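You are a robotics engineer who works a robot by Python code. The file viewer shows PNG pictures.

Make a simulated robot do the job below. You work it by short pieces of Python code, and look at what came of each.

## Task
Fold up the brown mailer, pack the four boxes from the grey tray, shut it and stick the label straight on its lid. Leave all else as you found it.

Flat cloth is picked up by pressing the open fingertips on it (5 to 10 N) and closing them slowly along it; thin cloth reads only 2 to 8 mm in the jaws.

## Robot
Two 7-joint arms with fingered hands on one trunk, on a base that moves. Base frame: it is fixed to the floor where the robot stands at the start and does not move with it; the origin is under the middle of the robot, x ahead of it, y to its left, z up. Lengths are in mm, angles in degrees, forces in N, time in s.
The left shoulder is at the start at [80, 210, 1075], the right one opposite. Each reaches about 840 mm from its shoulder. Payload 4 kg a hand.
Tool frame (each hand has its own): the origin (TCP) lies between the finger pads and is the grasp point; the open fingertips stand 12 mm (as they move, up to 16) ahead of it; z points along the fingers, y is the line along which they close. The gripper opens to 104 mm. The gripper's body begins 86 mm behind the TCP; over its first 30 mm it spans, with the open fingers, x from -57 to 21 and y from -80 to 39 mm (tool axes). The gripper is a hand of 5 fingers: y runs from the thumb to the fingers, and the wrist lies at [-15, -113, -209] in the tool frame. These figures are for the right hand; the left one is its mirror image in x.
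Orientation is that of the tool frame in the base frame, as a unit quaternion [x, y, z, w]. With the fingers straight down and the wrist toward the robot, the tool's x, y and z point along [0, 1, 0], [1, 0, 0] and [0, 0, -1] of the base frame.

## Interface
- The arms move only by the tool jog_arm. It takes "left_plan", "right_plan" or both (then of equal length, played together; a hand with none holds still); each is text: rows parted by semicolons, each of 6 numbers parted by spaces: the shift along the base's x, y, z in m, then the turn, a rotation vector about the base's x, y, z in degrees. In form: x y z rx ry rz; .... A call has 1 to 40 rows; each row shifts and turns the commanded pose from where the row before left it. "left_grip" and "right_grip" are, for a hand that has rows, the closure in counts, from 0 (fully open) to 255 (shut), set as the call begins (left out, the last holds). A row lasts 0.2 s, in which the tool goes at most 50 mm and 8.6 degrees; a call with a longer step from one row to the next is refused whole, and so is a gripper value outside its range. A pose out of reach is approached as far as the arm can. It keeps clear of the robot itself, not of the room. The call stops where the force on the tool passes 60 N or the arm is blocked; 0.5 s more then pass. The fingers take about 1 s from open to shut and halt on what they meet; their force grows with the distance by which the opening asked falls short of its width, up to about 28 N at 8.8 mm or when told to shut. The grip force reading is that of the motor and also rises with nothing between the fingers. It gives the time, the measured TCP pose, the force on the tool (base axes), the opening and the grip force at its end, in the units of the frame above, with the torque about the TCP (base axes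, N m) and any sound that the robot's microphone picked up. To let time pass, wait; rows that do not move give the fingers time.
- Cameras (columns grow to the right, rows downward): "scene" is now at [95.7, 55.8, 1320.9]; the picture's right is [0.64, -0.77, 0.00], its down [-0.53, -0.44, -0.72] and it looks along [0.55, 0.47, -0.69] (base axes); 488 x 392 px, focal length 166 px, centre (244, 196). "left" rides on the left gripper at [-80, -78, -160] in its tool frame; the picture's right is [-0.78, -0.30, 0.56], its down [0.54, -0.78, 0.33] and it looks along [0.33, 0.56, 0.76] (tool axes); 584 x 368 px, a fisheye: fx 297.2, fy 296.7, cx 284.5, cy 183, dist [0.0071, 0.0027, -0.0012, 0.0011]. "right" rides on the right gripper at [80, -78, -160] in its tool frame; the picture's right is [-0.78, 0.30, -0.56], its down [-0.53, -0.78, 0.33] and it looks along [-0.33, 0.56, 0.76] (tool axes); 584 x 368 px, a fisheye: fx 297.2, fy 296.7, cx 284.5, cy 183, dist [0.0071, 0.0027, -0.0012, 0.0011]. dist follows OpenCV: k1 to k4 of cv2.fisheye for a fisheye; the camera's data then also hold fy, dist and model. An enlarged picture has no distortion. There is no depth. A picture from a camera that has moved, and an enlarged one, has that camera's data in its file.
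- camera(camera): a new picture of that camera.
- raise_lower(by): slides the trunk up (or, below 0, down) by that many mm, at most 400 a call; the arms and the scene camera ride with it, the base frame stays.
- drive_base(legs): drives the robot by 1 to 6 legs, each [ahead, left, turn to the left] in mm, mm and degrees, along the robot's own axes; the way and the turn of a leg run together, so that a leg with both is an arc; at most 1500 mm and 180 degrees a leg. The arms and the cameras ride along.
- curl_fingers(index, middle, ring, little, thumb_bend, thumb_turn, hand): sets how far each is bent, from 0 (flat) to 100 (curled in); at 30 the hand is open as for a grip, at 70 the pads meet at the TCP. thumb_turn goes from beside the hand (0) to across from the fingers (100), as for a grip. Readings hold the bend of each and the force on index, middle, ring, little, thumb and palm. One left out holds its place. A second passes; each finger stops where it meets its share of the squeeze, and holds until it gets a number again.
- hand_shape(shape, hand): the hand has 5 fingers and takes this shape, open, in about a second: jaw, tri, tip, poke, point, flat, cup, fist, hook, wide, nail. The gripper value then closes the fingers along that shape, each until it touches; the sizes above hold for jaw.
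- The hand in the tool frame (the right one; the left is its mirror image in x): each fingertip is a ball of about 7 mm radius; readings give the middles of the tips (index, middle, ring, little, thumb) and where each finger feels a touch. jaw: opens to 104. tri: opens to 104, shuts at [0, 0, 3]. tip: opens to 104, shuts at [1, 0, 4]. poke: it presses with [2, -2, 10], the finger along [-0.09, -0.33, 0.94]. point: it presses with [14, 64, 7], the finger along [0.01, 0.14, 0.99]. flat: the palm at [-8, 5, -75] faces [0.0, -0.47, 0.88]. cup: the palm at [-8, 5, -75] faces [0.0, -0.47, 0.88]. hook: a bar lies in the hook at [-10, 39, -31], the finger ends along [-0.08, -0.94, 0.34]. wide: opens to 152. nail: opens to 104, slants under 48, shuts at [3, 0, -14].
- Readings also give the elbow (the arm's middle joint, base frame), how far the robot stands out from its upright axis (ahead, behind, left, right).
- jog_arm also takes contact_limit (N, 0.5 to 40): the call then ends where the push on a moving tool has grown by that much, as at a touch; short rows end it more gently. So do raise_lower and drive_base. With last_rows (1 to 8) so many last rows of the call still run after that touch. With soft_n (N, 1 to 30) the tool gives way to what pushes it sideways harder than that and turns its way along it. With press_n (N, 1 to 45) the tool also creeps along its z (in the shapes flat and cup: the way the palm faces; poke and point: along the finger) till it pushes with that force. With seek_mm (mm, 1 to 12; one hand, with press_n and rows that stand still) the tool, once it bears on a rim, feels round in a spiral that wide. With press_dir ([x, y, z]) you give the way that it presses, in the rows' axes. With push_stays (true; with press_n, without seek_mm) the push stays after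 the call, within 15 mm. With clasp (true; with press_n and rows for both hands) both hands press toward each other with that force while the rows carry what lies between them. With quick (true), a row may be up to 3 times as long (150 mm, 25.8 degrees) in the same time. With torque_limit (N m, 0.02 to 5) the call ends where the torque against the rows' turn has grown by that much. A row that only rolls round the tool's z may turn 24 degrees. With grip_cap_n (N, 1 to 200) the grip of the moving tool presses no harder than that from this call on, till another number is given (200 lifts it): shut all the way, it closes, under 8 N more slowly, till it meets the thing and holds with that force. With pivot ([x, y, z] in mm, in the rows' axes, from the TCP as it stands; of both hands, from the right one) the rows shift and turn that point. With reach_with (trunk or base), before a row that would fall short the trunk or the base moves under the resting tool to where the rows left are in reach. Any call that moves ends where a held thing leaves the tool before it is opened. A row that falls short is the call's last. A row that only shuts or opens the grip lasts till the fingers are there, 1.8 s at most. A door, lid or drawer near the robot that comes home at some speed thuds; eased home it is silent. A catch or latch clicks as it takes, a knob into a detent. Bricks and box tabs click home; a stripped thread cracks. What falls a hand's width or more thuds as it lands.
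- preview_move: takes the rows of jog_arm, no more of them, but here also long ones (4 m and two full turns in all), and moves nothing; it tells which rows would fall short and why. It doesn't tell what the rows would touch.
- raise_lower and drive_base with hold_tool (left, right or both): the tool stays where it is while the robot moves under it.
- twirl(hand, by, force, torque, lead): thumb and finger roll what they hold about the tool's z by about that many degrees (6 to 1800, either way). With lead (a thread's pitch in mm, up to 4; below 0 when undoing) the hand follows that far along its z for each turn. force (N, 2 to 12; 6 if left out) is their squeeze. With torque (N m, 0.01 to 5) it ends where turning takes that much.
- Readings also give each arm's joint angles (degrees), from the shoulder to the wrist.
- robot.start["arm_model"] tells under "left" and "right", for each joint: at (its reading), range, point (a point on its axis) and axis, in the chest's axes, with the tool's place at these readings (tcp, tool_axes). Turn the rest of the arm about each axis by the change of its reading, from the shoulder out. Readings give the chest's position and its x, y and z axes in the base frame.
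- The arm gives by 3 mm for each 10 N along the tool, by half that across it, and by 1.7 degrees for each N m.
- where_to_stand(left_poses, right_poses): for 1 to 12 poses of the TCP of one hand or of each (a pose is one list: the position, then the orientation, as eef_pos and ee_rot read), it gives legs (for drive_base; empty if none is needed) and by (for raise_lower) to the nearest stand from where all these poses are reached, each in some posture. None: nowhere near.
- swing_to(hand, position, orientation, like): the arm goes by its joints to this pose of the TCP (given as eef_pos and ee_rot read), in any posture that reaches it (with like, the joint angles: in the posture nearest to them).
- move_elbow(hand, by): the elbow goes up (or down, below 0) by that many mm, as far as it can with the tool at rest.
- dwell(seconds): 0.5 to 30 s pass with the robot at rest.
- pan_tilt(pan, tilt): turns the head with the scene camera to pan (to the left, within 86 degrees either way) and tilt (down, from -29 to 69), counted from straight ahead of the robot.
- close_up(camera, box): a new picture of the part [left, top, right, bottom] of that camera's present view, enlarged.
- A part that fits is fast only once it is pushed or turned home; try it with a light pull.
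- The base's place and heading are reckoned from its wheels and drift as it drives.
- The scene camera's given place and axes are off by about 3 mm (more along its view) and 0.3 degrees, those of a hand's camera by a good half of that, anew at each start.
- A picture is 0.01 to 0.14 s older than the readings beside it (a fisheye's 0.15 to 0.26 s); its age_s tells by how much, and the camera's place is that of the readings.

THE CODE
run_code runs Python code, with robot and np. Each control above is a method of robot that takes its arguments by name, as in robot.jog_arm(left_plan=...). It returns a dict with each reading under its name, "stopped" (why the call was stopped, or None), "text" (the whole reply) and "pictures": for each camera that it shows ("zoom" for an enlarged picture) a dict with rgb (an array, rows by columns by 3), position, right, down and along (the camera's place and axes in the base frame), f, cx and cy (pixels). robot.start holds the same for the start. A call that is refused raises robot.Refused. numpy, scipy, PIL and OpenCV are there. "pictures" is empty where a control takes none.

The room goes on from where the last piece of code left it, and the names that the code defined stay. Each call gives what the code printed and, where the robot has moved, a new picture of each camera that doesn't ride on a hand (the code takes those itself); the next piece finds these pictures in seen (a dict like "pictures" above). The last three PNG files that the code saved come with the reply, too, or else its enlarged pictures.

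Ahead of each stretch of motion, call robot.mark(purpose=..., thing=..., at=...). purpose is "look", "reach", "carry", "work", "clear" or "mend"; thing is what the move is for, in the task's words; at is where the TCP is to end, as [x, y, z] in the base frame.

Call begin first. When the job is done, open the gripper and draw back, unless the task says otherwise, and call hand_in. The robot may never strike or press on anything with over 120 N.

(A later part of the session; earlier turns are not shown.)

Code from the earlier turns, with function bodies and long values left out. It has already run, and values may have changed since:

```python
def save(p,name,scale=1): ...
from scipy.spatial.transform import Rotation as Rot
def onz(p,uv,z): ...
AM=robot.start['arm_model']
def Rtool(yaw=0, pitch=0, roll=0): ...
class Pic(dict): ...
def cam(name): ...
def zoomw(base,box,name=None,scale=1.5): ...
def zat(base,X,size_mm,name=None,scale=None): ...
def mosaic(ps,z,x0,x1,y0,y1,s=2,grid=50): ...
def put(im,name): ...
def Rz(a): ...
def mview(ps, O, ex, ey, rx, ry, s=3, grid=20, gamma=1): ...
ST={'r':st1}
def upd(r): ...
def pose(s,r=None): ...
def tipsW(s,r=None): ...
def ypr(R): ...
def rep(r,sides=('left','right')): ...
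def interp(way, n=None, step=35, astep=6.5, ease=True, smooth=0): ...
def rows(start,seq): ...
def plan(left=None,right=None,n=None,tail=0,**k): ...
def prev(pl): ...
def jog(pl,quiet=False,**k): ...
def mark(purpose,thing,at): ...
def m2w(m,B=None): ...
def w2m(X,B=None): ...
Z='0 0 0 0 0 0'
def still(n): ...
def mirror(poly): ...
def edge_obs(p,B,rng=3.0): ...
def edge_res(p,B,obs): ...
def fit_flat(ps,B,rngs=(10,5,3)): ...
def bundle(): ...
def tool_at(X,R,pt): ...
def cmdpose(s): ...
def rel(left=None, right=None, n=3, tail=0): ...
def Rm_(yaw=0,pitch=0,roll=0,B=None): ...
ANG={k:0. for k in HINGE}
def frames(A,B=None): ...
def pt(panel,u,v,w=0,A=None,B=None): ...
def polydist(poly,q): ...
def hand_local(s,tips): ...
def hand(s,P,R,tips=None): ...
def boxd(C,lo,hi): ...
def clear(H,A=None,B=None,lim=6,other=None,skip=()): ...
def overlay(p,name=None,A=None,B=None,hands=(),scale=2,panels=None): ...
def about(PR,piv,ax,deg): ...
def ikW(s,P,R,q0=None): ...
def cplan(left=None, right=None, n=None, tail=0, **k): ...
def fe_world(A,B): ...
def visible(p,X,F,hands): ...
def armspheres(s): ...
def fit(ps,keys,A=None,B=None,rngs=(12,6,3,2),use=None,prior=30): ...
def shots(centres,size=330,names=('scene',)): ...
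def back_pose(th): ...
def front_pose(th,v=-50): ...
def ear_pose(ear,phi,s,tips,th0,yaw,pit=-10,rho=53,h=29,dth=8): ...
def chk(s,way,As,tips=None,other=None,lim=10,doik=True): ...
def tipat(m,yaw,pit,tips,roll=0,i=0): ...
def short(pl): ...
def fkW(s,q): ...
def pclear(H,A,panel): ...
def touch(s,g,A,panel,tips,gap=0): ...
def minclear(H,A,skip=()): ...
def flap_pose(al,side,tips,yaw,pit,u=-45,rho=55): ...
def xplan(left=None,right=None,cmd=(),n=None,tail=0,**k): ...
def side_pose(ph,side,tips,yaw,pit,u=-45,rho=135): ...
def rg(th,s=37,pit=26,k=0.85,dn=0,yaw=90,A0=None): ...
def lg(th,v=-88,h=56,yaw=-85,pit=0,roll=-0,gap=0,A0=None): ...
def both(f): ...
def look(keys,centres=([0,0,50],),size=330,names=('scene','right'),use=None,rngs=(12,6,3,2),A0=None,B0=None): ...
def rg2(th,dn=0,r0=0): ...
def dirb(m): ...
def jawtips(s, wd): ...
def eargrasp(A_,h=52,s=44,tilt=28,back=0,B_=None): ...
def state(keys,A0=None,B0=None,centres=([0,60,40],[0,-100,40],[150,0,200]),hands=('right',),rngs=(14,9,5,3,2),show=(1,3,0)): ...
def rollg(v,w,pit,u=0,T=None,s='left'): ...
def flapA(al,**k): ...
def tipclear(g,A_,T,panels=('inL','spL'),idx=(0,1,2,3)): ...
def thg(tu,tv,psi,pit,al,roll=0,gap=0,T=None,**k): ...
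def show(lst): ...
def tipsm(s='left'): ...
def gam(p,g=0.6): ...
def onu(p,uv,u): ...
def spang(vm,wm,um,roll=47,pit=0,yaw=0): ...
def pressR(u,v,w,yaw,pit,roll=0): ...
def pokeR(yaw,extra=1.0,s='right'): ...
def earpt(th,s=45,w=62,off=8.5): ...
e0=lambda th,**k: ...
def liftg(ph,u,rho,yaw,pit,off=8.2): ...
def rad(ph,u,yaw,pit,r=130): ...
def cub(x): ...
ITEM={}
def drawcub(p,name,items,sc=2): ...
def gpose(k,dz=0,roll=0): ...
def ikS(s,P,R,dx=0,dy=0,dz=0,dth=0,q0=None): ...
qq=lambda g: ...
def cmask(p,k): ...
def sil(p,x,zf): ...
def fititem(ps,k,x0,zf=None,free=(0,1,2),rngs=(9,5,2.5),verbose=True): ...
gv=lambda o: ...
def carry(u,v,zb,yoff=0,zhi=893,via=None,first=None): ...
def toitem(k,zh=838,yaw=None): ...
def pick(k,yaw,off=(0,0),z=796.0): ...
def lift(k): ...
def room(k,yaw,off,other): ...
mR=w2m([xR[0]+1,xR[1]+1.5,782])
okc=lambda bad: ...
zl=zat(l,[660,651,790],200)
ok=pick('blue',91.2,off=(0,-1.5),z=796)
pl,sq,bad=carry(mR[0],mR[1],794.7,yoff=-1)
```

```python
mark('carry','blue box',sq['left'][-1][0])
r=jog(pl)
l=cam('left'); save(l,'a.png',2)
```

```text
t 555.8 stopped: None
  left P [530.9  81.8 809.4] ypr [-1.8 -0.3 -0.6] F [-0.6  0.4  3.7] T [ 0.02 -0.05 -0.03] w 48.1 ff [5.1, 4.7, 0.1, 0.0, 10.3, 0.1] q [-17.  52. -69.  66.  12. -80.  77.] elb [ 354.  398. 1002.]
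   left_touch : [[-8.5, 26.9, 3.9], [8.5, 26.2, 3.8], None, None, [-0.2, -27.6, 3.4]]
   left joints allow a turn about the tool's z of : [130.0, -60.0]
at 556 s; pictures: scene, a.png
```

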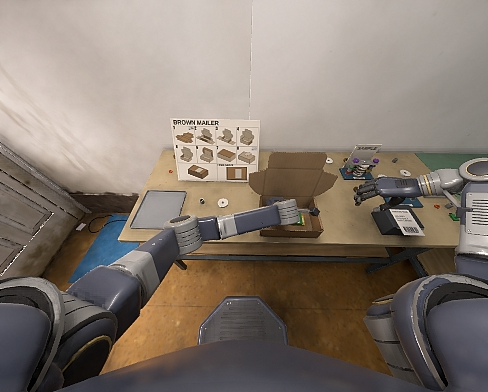

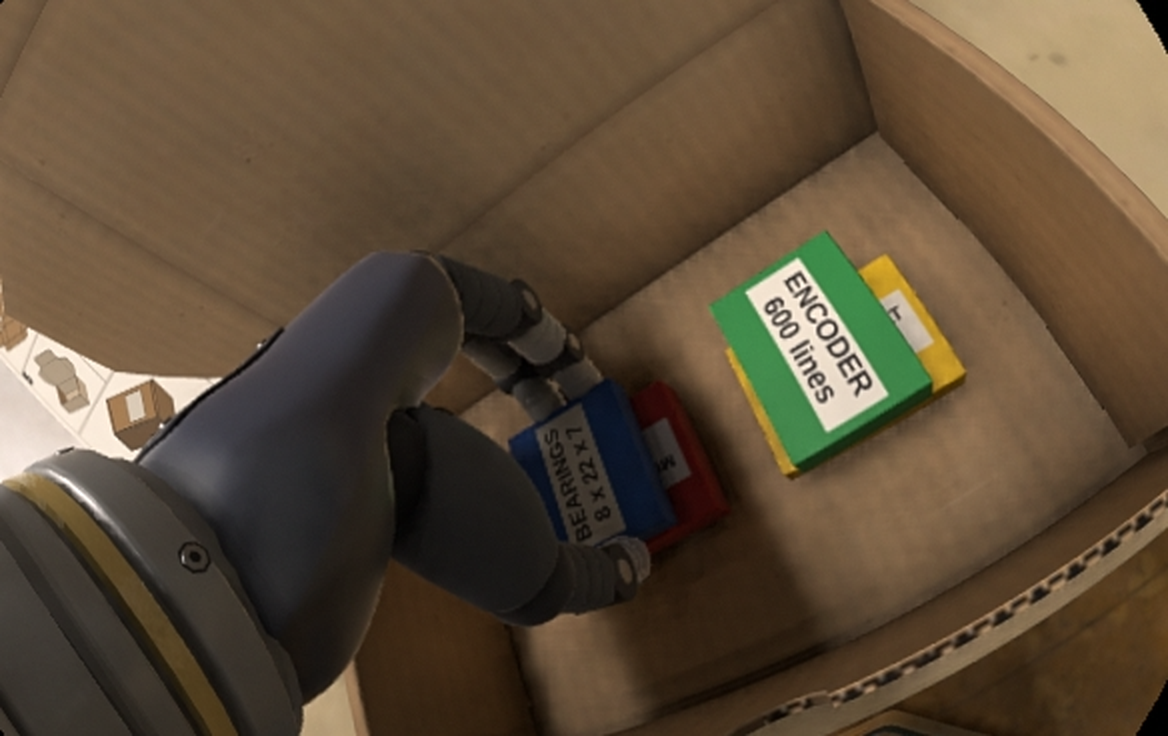

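```python
print(np.round(ST['r']['left_fingertips'],1).tolist()); print(np.round(ST['r']['right_fingertips'],1).tolist())
ps,A,B=state(['lid','tuck','dustL','dustR','back'],centres=([60,90,130],[60,-90,130],[100,0,230]),hands=('right','left'),rngs=(7,5,3,2),show=(2,3,1))
print(A,B)
```

```text
[[-8.3, 30.7, 3.6], [8.8, 30.0, 4.5], [26.4, -4.5, -65.0], [35.9, -4.5, -71.0], [-0.6, -33.3, 2.6]]
[[5.8, 31.4, 3.5], [-11.4, 31.4, 4.2], [-26.8, 32.2, -0.2], [-41.9, 33.0, -13.0], [0.8, -33.0, 3.8]]
fit: c [524.  44. 782.] yaw -2.32 {'lid': -1.8, 'tuck': -2.1, 'dustL': -0.4, 'dustR': 0.7, 'back': 86.3} med 0.81 {'front': 37, 'tuck': 77, 'dustL': 68, 'earFL': 3, 'earBL': 6, 'outL': 11, 'inL': 14, 'base': 15, 'dustR': 47, 'earFR': 12, 'earBR': 9, 'outR': 13, 'inR': 17}
L  | R 
{'front': np.float64(85.48720328669559), 'back': np.float64(86.34166244496805), 'lid': np.float64(-1.7749768152439136), 'tuck': np.float64(-2.118255535885168), 'dustL': np.float64(-0.40215317708284254), 'dustR': np.float64(0.6767197301533098), 'earFL': 90, 'earFR': 90, 'earBL': 90, 'earBR': 90, 'outL': 91, 'spL': 86, 'inL': 93, 'outR': 91, 'spR': 86, 'inR': 93} {'c': array([523.954,  43.953, 782.   ]), 'yaw': np.float64(-2.315504055616803)}
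at 556 s; pictures: a.png, b.png, c.png
```

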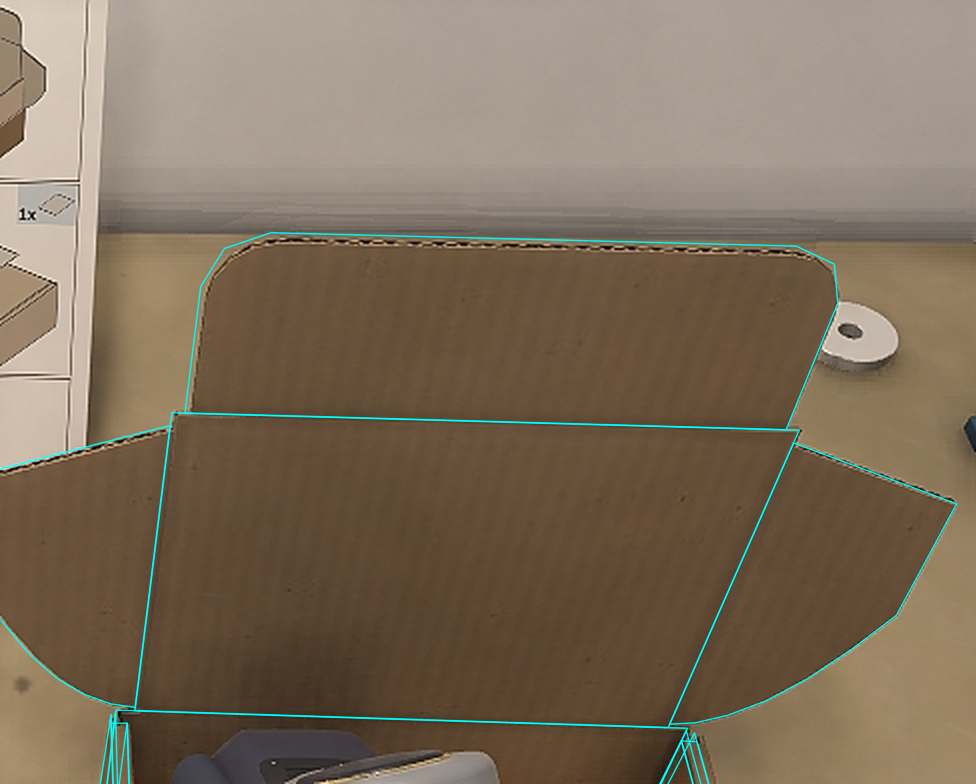

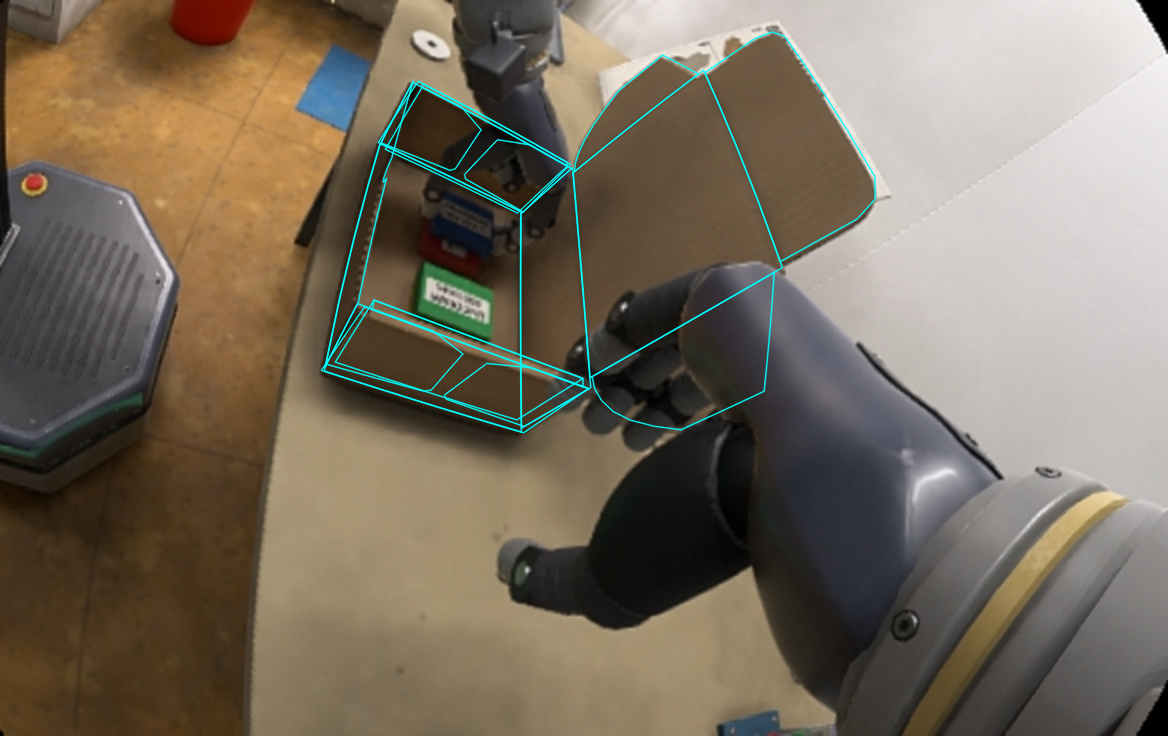

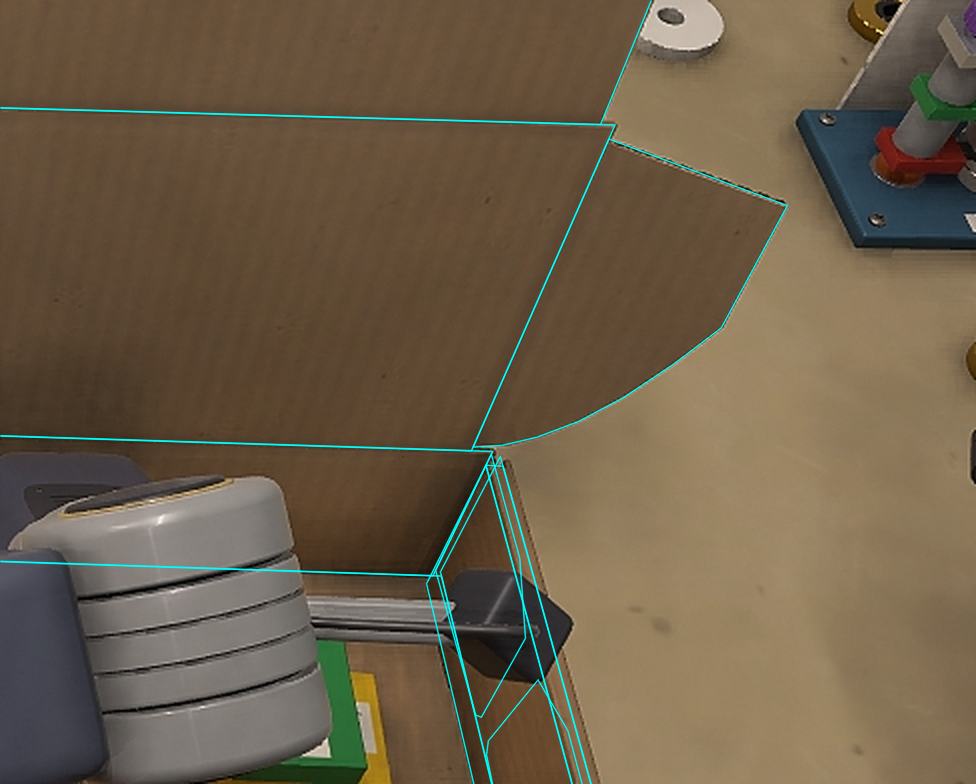

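```python
BOX=B; ANG.update(A); Mz=Rz(BOX['yaw'])
print(AM['right']['range'],AM['left']['range'])
def glass(s,psi,dn=0,B=None,tilt=0):
    # hand from the side; psi: tool z turned from straight inward toward ahead; dn: tool z dipped down; tilt: whole pose turned about v with the lid
    sv=1 if s=='left' else -1
    R=Rtool(0,0,-90*sv)
    R=Rot.from_euler('x',sv*dn,degrees=True).as_matrix()@R
    R=Rz(sv*psi)@R
    R=Rot.from_euler('y',-tilt,degrees=True).as_matrix()@R
    return Rz((B or BOX)['yaw'])@R
print(np.round(glass('left',20,15),2),np.round(glass('right',20,15),2))
def tuckg(tau,lam,pit,d=55,A0=None):
    A=dict(A0 or ANG); A['tuck']=tau; A['lid']=A['lid']+lam
    X=pt('tuck',299.5+d,0,0,A); return tool_at(X,Rm_(0,pit,0),[0,0,3.5]),A
G0,_=tuckg(ANG['tuck'],0,22)
up=pt('tuck',370,0)-pt('tuck',369,0)
P,R=pose('right'); PL,RL=pose('left')
wr=[(np.array([500,-130,1050.]),Rm_(45,16,0)),(G0[0]+up*50+[-50,-20,0],Rm_(5,22,0)),(G0[0]+up*32,G0[1]),G0]
wl=[(PL+[0,0,35],RL),(PL+[0,8,85],RL),(np.array([520,200,925.]),Rm_(0,3,-20)),(np.array([545,440,955.]),glass('left',20,20))]
wl+= [wl[-1]]
pl,sq=xplan(left=wl,right=wr,cmd=('left',),smooth=1,step=32,astep=6.5,tail=1)
print(len(sq['left']),short(pl))
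for i,(a,b) in enumerate(zip(sq['left'],sq['right'])):
    HL=hand('left',*a); HR=hand('right',*b)
    print(i,np.round(a[0]),np.round(b[0]),clear(HL,other=HR,lim=10,skip=('base',)),'|',clear(HR,lim=10))
q=None
for tau,lam,pit in [(-2,0,22),(15,2,35),(35,5,48),(60,7,62),(80,8,72),(102,8,80)]:
    g,A_=tuckg(tau,lam,pit); q,e,er,el=ikW('right',*g,q0=q); print(tau,np.round(g[0]),np.round(q),round(e,1),round(er,1),np.round(el),clear(hand('right',*g,tips=jawtips('right',2)),A_,skip=('tuck',),lim=15))
```

```text
[[-107.0, 107.0], [-66.0, 124.0], [-147.0, 147.0], [2.0, 147.0], [-164.0, 164.0], [-115.0, 115.0], [-172.0, 172.0]] [[-107.0, 107.0], [-66.0, 124.0], [-147.0, 147.0], [2.0, 147.0], [-164.0, 164.0], [-115.0, 115.0], [-172.0, 172.0]]
[[-0.08  0.95  0.29]
 [ 0.25  0.3  -0.92]
 [-0.97  0.   -0.26]] [[ 0.1   0.93  0.37]
 [ 0.24 -0.38  0.89]
 [ 0.97  0.   -0.26]]
21 every row is in reach
0 [531.  83. 811.] [ 478. -193.  968.]  | 
1 [531.  82. 822.] [ 478. -190.  976.]  | 
2 [531.  82. 840.] [ 480. -183.  988.]  | 
3 [531.  83. 868.] [ 484. -173. 1004.]  | 
4 [531.  90. 894.] [ 488. -160. 1021.]  | 
5 [529. 105. 905.] [ 493. -147. 1036.]  | 
6 [526. 134. 914.] [ 499. -132. 1049.]  | 
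7 [522. 169. 920.] [ 506. -115. 1060.]  | 
8 [520. 200. 925.] [ 513.  -95. 1071.]  | 
9 [521. 230. 930.] [ 522.  -73. 1082.]  | 
10 [523. 263. 935.] [ 532.  -50. 1092.]  | 
11 [526. 299. 939.] [ 544.  -28. 1100.]  | 
12 [530. 334. 944.] [ 557.   -8. 1107.]  | 
13 [535. 367. 947.] [ 571.   10. 1110.]  | 
14 [539. 396. 950.] [ 587.   23. 1111.]  | 
15 [542. 419. 953.] [ 617.   35. 1103.]  | 
16 [544. 433. 954.] [ 629.   40. 1092.]  | 
17 [545. 439. 955.] [ 628.   40. 1077.]  | 
18 [545. 440. 955.] [ 626.   40. 1066.]  | 
19 [545. 440. 955.] [ 625.   40. 1062.]  | 
20 [545. 440. 955.] [ 625.   40. 1062.]  | 
-2 [ 625.   40. 1062.] [ 48.  67. -68. 110.  27. -79.  49.] 0.0 0.0 [ 299. -194. 1072.] 
15 [ 601.   41. 1061.] [ 54.  49. -72. 121.   5. -72.  45.] 0.0 0.0 [ 246. -170.  996.] 
35 [ 572.   42. 1052.] [ 70.  15. -81. 128. -14. -49.  26.] 0.0 0.0 [137. -56. 906.] 
60 [ 549.   43. 1032.] [  78.   55. -124.  124.  -59.  -63.   98.] 0.0 0.0 [ 167. -228. 1033.] 
80 [ 540.   43. 1013.] [  77.   54. -134.  115.  -80.  -70.  114.] 0.0 0.0 [ 170. -226. 1030.] 
102 [541.  43. 991.] [  76.   49. -136.  104.  -93.  -76.  123.] 0.0 0.0 [ 173. -212. 1011.]
at 556 s; pictures: scene
```

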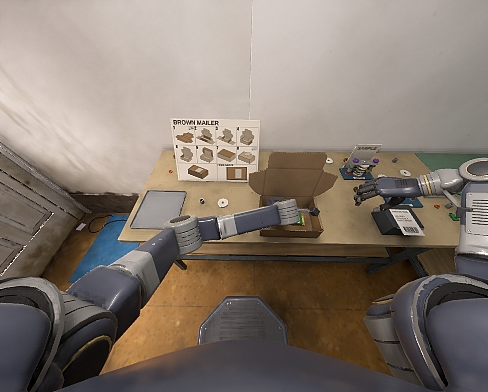

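```python
KT=[(15,2,36),(35,5,48),(60,7,60),(80,8,69),(102,8,76)]
wf=[tuckg(*k)[0] for k in KT]
pf,sf=plan(right=wr+wf,step=60,astep=12,ease=False)
print(len(sf['right']),robot.preview_move(**pf)['text'][:1200])
```

```text
12 right hand would fall short: row 12 (row 12: the arm would meet the other arm; short by 18.0 mm and 7.0 degrees; the last pose is in reach with the trunk moved by -50.0 mm; with reach_with the robot looks for a place from which the rows are in reach)
right fingertips at the last pose, as now bent (base frame): [[530.0, 539.0, 1020.0], [536.0, 524.0, 1020.0], [539.0, 507.0, 1022.0], [534.0, 489.0, 1026.0], [517.0, 527.0, 959.0]]
at 556 s; pictures: scene
```

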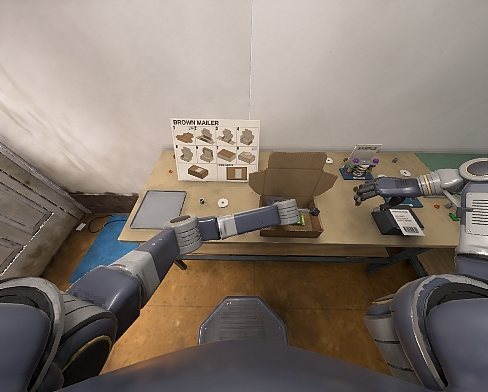

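```python
pf,sf=plan(right=wf,n=8,ease=False)
p2={'left_plan':pl['left_plan']+'; '+still(12),'right_plan':pl['right_plan']+'; '+rows(G0,interp([G0]+wf,n=12,ease=False))}
print(short(p2))
```

```text
every row is in reach
at 556 s; pictures: scene
```

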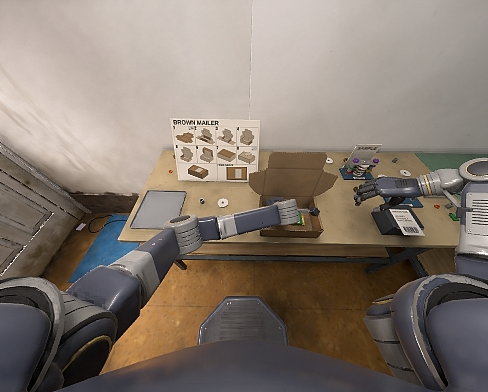

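```python
mark('reach','front tuck of the mailer lid',G0[0])
p3={'left_plan':Z+'; '+pl['left_plan'],'right_plan':pl['right_plan']+'; '+Z}
r=jog(p3,left_grip=gv(68))
ps,A,B=state(['x','y','yaw','lid','tuck','dustL','dustR','back'],centres=([60,90,130],[60,-90,130],[100,0,230],[0,0,30]),hands=('right','left'),rngs=(7,5,3,2),show=(4,5,3))
tipsm('right'); print(w2m(pt('tuck',369,0,0,A,B)))
```

```text
t 561.1 stopped: None
  left P [545.4 440.8 956.1] ypr [ 19.2  -2.  -70.2] F [-0.2 -0.2  1. ] T [-0.01  0.    0.  ] w 68.5 ff [0.0, 0.1, 0.0, 0.0, 0.0, 0.0] q [ 83.  11. -58. 103.  72. -66.  17.] elb [118. 496. 901.]
  right P [ 624.8   40.5 1061.3] ypr [-2.3 22.1  0.1] F [-0.4  0.3  0.3] T [ 0.02 -0.01 -0.01] w 48.0 ff [0.1, 0.1, 0.0, 0.0, 0.0, 0.0] q [ 48.  66. -67. 111.  27. -79.  48.] elb [ 295. -189. 1069.]
   left joints allow a turn about the tool's z of : [170.0, -180.0]
   right joints allow a turn about the tool's z of : [50.0, -210.0]
fit: c [523.6  43.2 782. ] yaw -2.52 {'lid': -2.0, 'tuck': -0.1, 'dustL': 0.5, 'dustR': 0.5, 'back': 85.6} med 0.78 {'front': 28, 'tuck': 60, 'dustL': 84, 'earFL': 12, 'earBL': 23, 'outL': 43, 'inL': 18, 'base': 29, 'dustR': 53, 'earFR': 10, 'earBR': 10, 'outR': 17, 'inR': 49}
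L  | R 
right tips m [[131.0, 6.0, 288.0], [132.0, -11.0, 287.0], [131.0, -26.0, 292.0], [127.0, -41.0, 304.0], [72.0, 1.0, 263.0]] touch []
[105.858  -1.156 290.603]
at 561 s; pictures: scene, a.png, b.png, c.png
```

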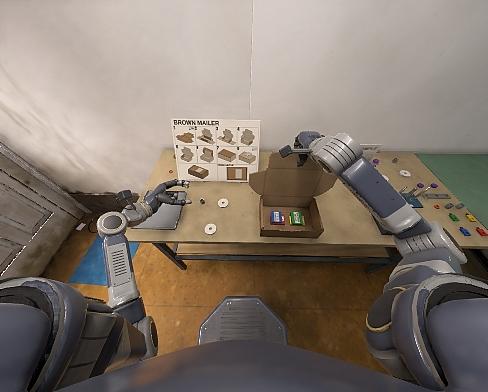

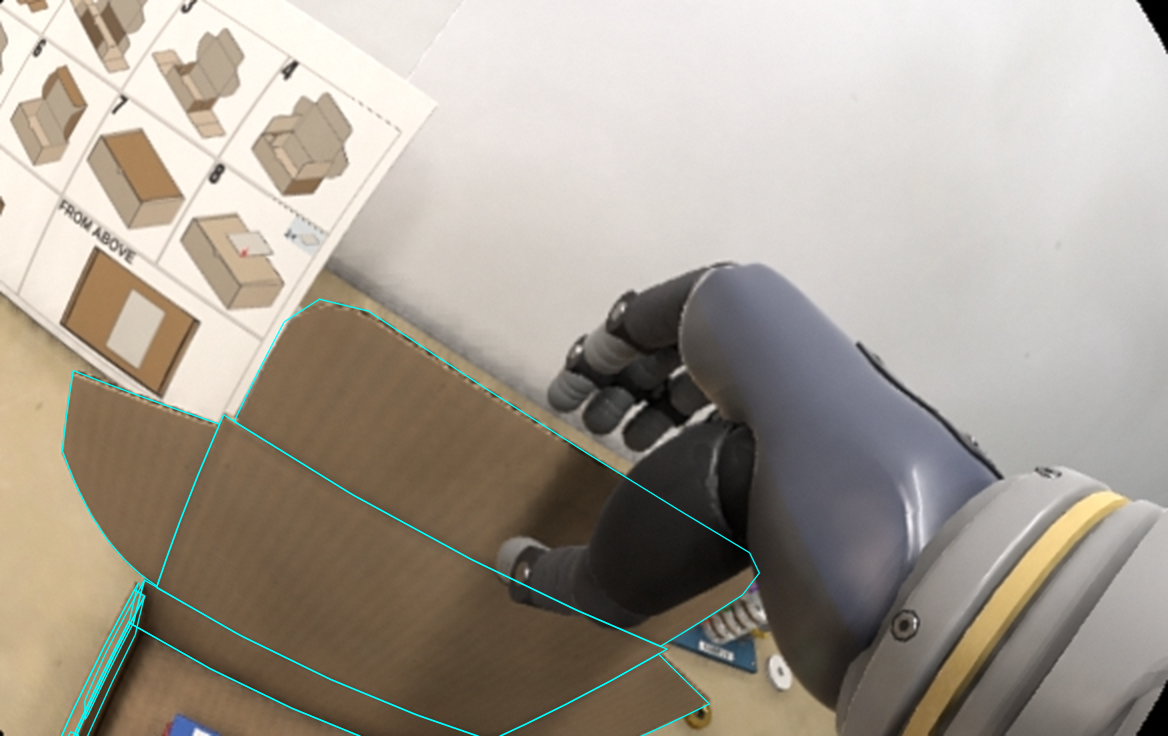

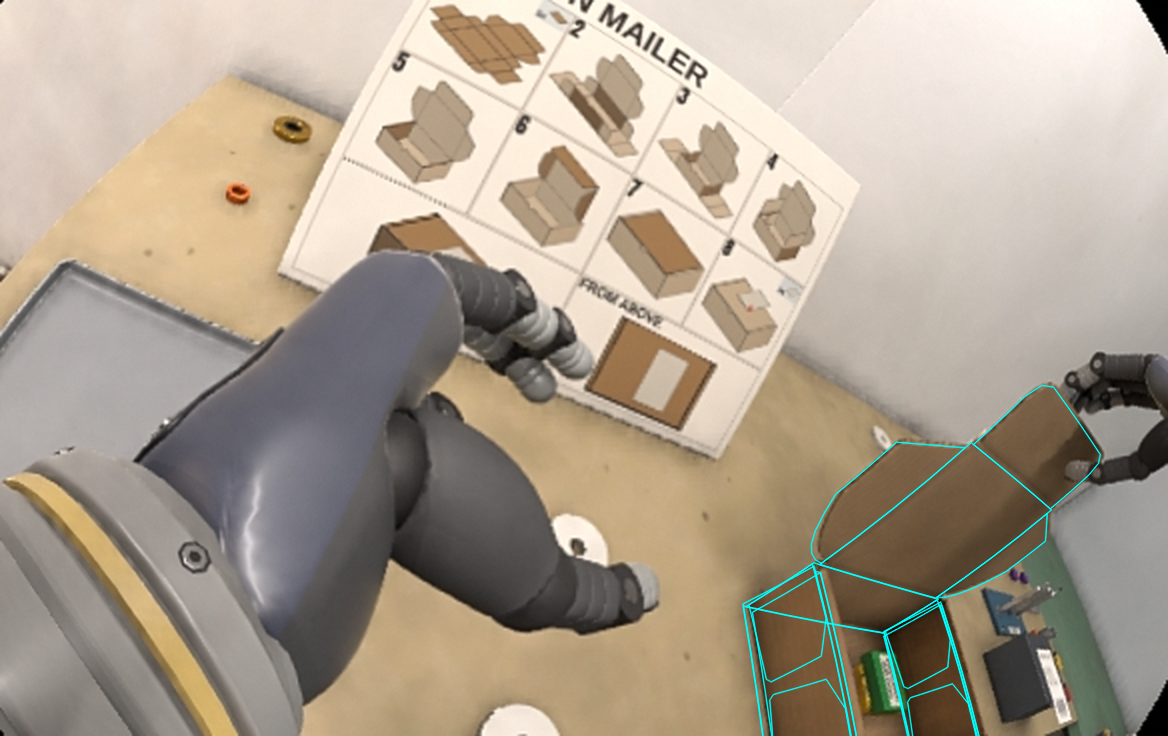

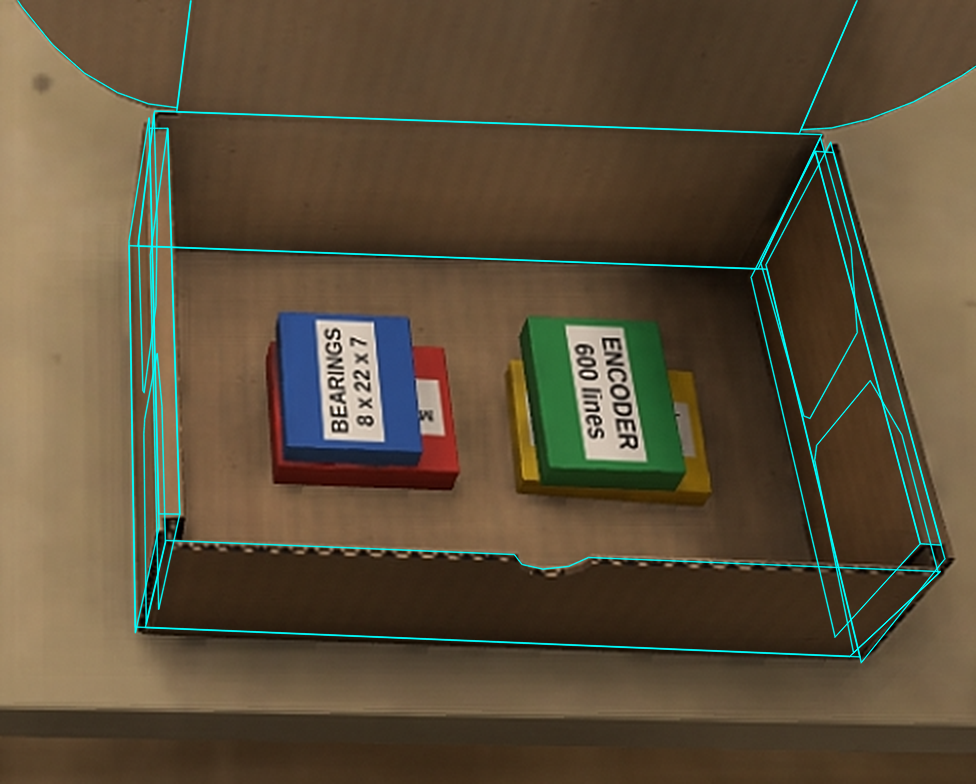

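```python
BOX=B; ANG.update(A); Mz=Rz(BOX['yaw'])
mark('work','front tuck of the mailer lid',tuckg(102,8,76)[0][0])
r=jog({'right_plan':still(3)},right_grip=255,grip_cap_n=200)
tipsm('right')
ps,A,B=state(['x','y','yaw','lid','tuck','back'],centres=([60,90,130],[60,-90,130],[100,0,230],[0,0,30]),hands=('right','left'),rngs=(14,9,5,3,2),show=(4,5))
```

```text
t 563.6 stopped: None
  right P [ 624.5   39.  1061. ] ypr [-2.2 21.8 -0.2] F [-1.1  0.1  0.4] T [-0.12  0.12  0.1 ] w 0.0 ff [14.1, 9.7, 3.6, 0.4, 27.2, 0.1] q [ 48.  66. -67. 110.  27. -79.  47.] elb [ 295. -189. 1069.]
   left_mean force : [0.11, -0.11, 0.06]
   right_mean force : [-0.06, 0.09, 0.25]
   right_touch : [[5.0, 1.6, 1.6], [-7.3, 0.3, 2.3], [-26.4, 1.2, -1.7], [-42.1, 4.8, -12.1], [0.0, -3.0, 3.0]]
   right joints allow a turn about the tool's z of : [50.0, -210.0]
right tips m [[106.0, 5.0, 278.0], [107.0, -8.0, 277.0], [106.0, -28.0, 281.0], [106.0, -42.0, 295.0], [95.0, 1.0, 274.0]] touch [[103.0, 5.0, 278.0], [102.0, -7.0, 277.0], [102.0, -26.0, 281.0], [101.0, -42.0, 292.0], [99.0, 0.0, 275.0]]
fit: c [529.8  44.4 782. ] yaw -4.46 {'lid': -1.9, 'tuck': 1.2, 'back': 86.9} med 0.89 {'front': 28, 'tuck': 57, 'dustL': 85, 'earFL': 16, 'earBL': 31, 'outL': 40, 'inL': 17, 'base': 30, 'dustR': 54, 'earFR': 11, 'earBR': 13, 'outR': 17, 'inR': 47}
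L  | R tuck:index_tip -5;
at 564 s; pictures: scene, a.png, b.png
```

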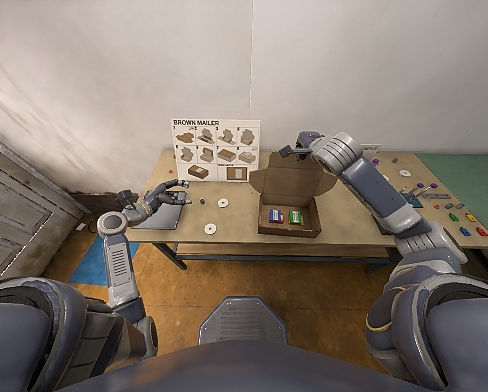

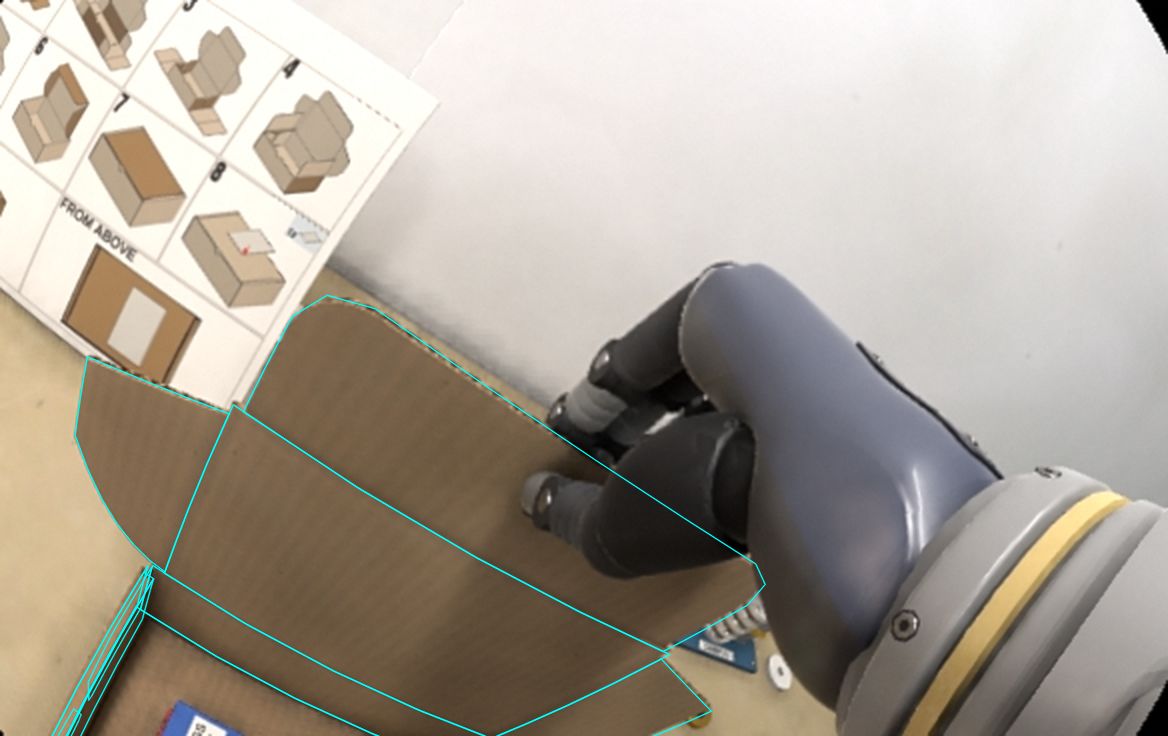

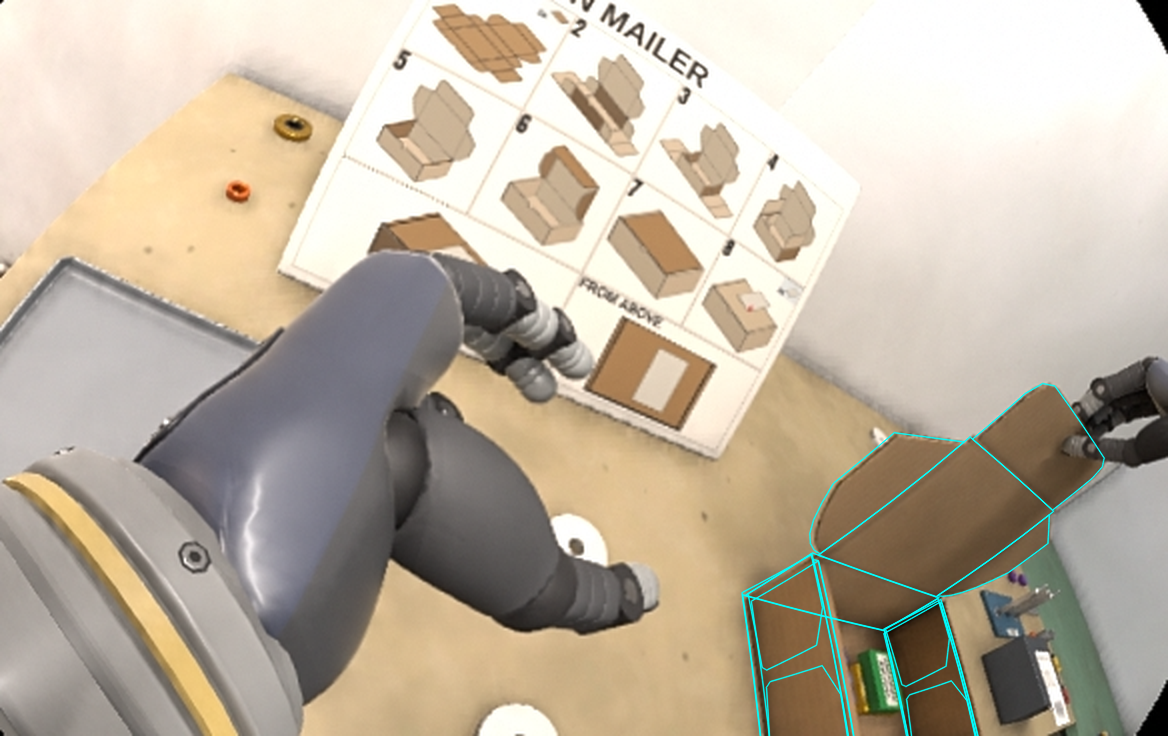

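```python
BOX=B; ANG.update(A); Mz=Rz(BOX['yaw'])
P,R=pose('right'); Rt,tt=frames(ANG)['tuck']; q=Rt.T@(P+R@[0,0,3.5]-tt); print(q)
def tuckg(tau,lam,pit,d=q[0]-299.5,v=q[1],A0=None,dz=0):
    A=dict(A0 or ANG); A['tuck']=tau; A['lid']=A['lid']+lam
    X=pt('tuck',299.5+d,v,0,A)+[0,0,dz]; return tool_at(X,Rz(-2.5)@Rtool(0,pit,0),[0,0,3.5]),A
KT=[(10,1,30,-1.5),(22,2,39,-2),(35,4,47,-2),(50,6,55,-2),(62,7.5,61,-2)]
wf=[tuckg(a,b,c,dz=e)[0] for a,b,c,e in KT]
pl,sq=cplan(right=wf,n=10,smooth=1); print(short(pl))
r=jog(pl)
A0=dict(ANG); A0['tuck']=62; A0['lid']+=7.5
ps,A,B=state(['x','y','yaw','lid','tuck','back'],A0=A0,centres=([60,90,130],[60,-90,130],[100,0,230],[0,0,30]),hands=('right','left'),rngs=(14,9,5,3,2),show=(4,5))
```

```text
[353.314   2.071   0.552]
every row is in reach
t 566.1 stopped: None
  right P [ 548.5   48.3 1035.2] ypr [-1.4 64.7 -1.7] F [-3.8  2.6 11.5] T [-0.21  0.    0.02] w 0.0 ff [15.1, 12.0, 2.5, 0.3, 23.7, 0.0] q [ 104.   32. -129.  123.  -71.  -35.   87.] elb [  74. -138.  949.]
   right_touch : [[6.6, 3.0, 3.0], [-10.8, 0.1, 3.1], [-26.2, -1.4, -2.2], None, [-0.4, -0.8, 2.6]]
   right joints allow a turn about the tool's z of : [150.0, -90.0]
fit: c [551.9  47.4 782. ] yaw -14.31 {'lid': 19.4, 'tuck': 31.1, 'back': 87.3} med 0.87 {'front': 28, 'tuck': 90, 'dustL': 83, 'earFL': 20, 'earBL': 23, 'outL': 35, 'inL': 48, 'base': 30, 'dustR': 56, 'earBR': 1, 'outR': 8, 'inR': 16}
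L  | R tuck:thumb_tip -4;
at 566 s; pictures: scene, a.png, b.png
```

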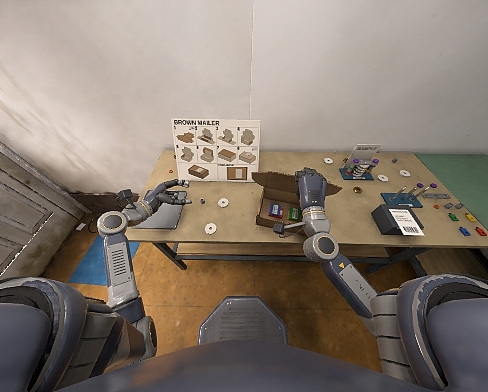

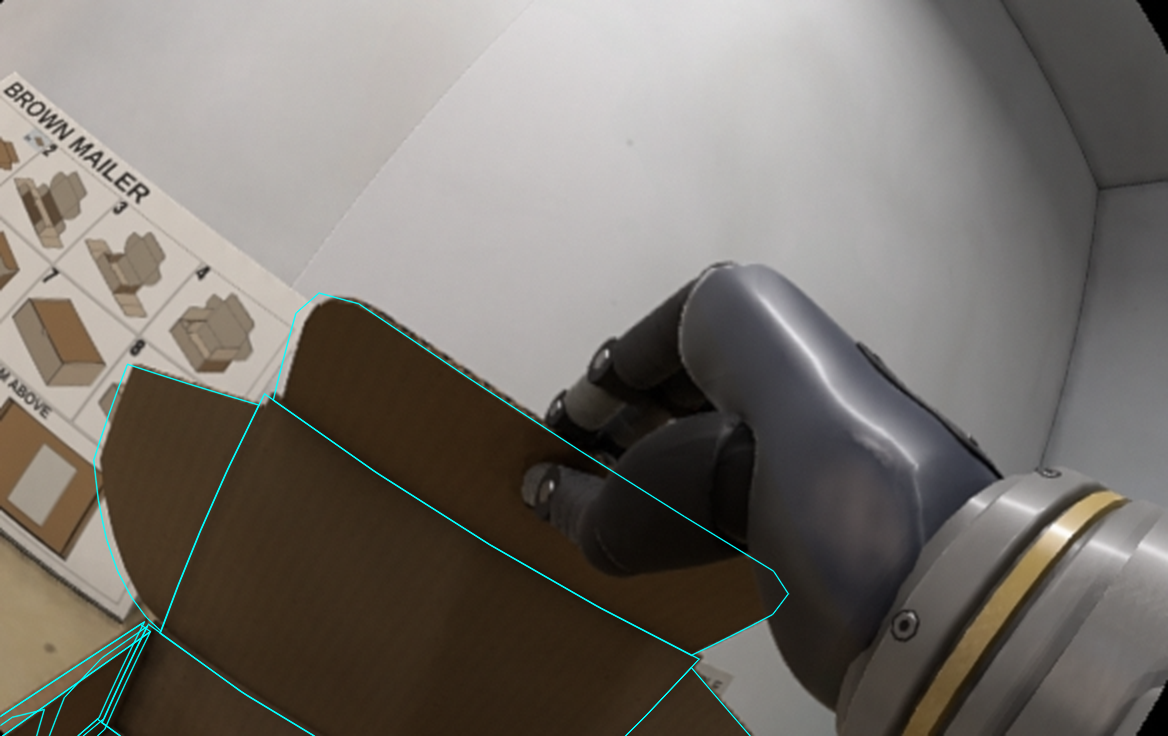

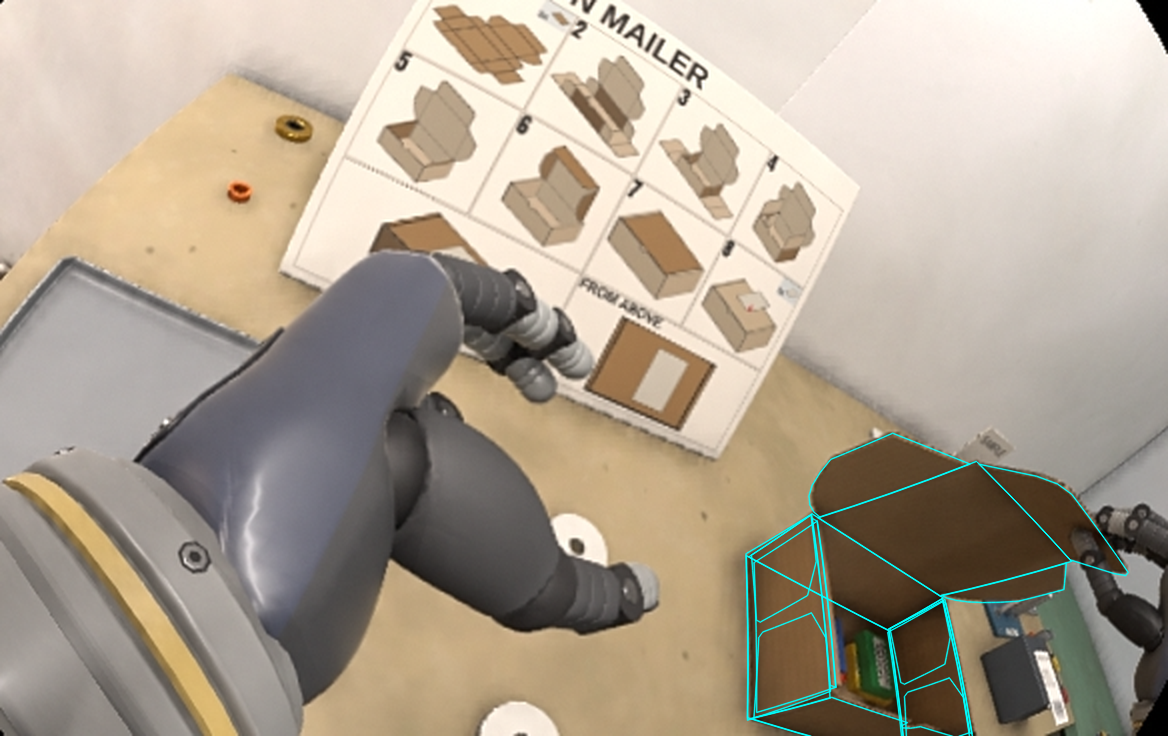

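```python
r=upd(robot.dwell(seconds=0.5)); rep(r,['right'])
print(np.round(cmdpose('right')[0],1),np.round(ypr(cmdpose('right')[1]),1))
ps,A,B=state(['x','y','yaw','lid','tuck','back','dustL','dustR','tilt'],A0=A,B0=B,centres=([60,90,130],[60,-90,130],[100,0,230],[0,0,30]),hands=('right','left'),rngs=(5,3,2),show=())
s=cam('scene'); z=zat(s,[570,40,900],420); overlay(z,'a.png',A,B); save(z,'b.png',2)
zl=zat(cam('left'),[570,40,900],380); save(zl,'c.png',1.7)
```

```text
t 566.6 stopped: None
  right P [ 548.6   48.2 1034.8] ypr [-1.4 64.7 -1.7] F [-2.5  2.2 11. ] T [-0.17 -0.02  0.02] w 0.0 ff [14.9, 12.0, 2.4, 0.5, 23.9, 0.2] q [ 104.   32. -129.  123.  -71.  -35.   87.] elb [  74. -138.  949.]
   left_mean force : [0.27, 0.43, 0.23]
   right_mean force : [-4.18, 0.62, 11.42]
   right_touch : [[5.2, 3.0, 3.1], [-11.1, 0.0, 3.5], [-25.8, -0.9, -2.0], [-42.0, 0.1, -14.0], [0.2, -0.8, 2.8]]
[ 551.2   44.1 1027.2] [-1.1 64.1 -1. ]
fit: c [551.6  47.7 782. ] yaw -14.58 {'lid': 19.8, 'tuck': 31.3, 'back': 86.6, 'dustL': 0.8, 'dustR': -1.0, 'tilt': 0.6} med 0.71 {'front': 27, 'tuck': 89, 'dustL': 83, 'earFL': 23, 'earBL': 26, 'outL': 36, 'inL': 50, 'base': 30, 'dustR': 56, 'earBR': 1, 'outR': 8, 'inR': 16}
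L  | R tuck:thumb_tip -5;
at 567 s; pictures: scene, a.png, b.png, c.png
```

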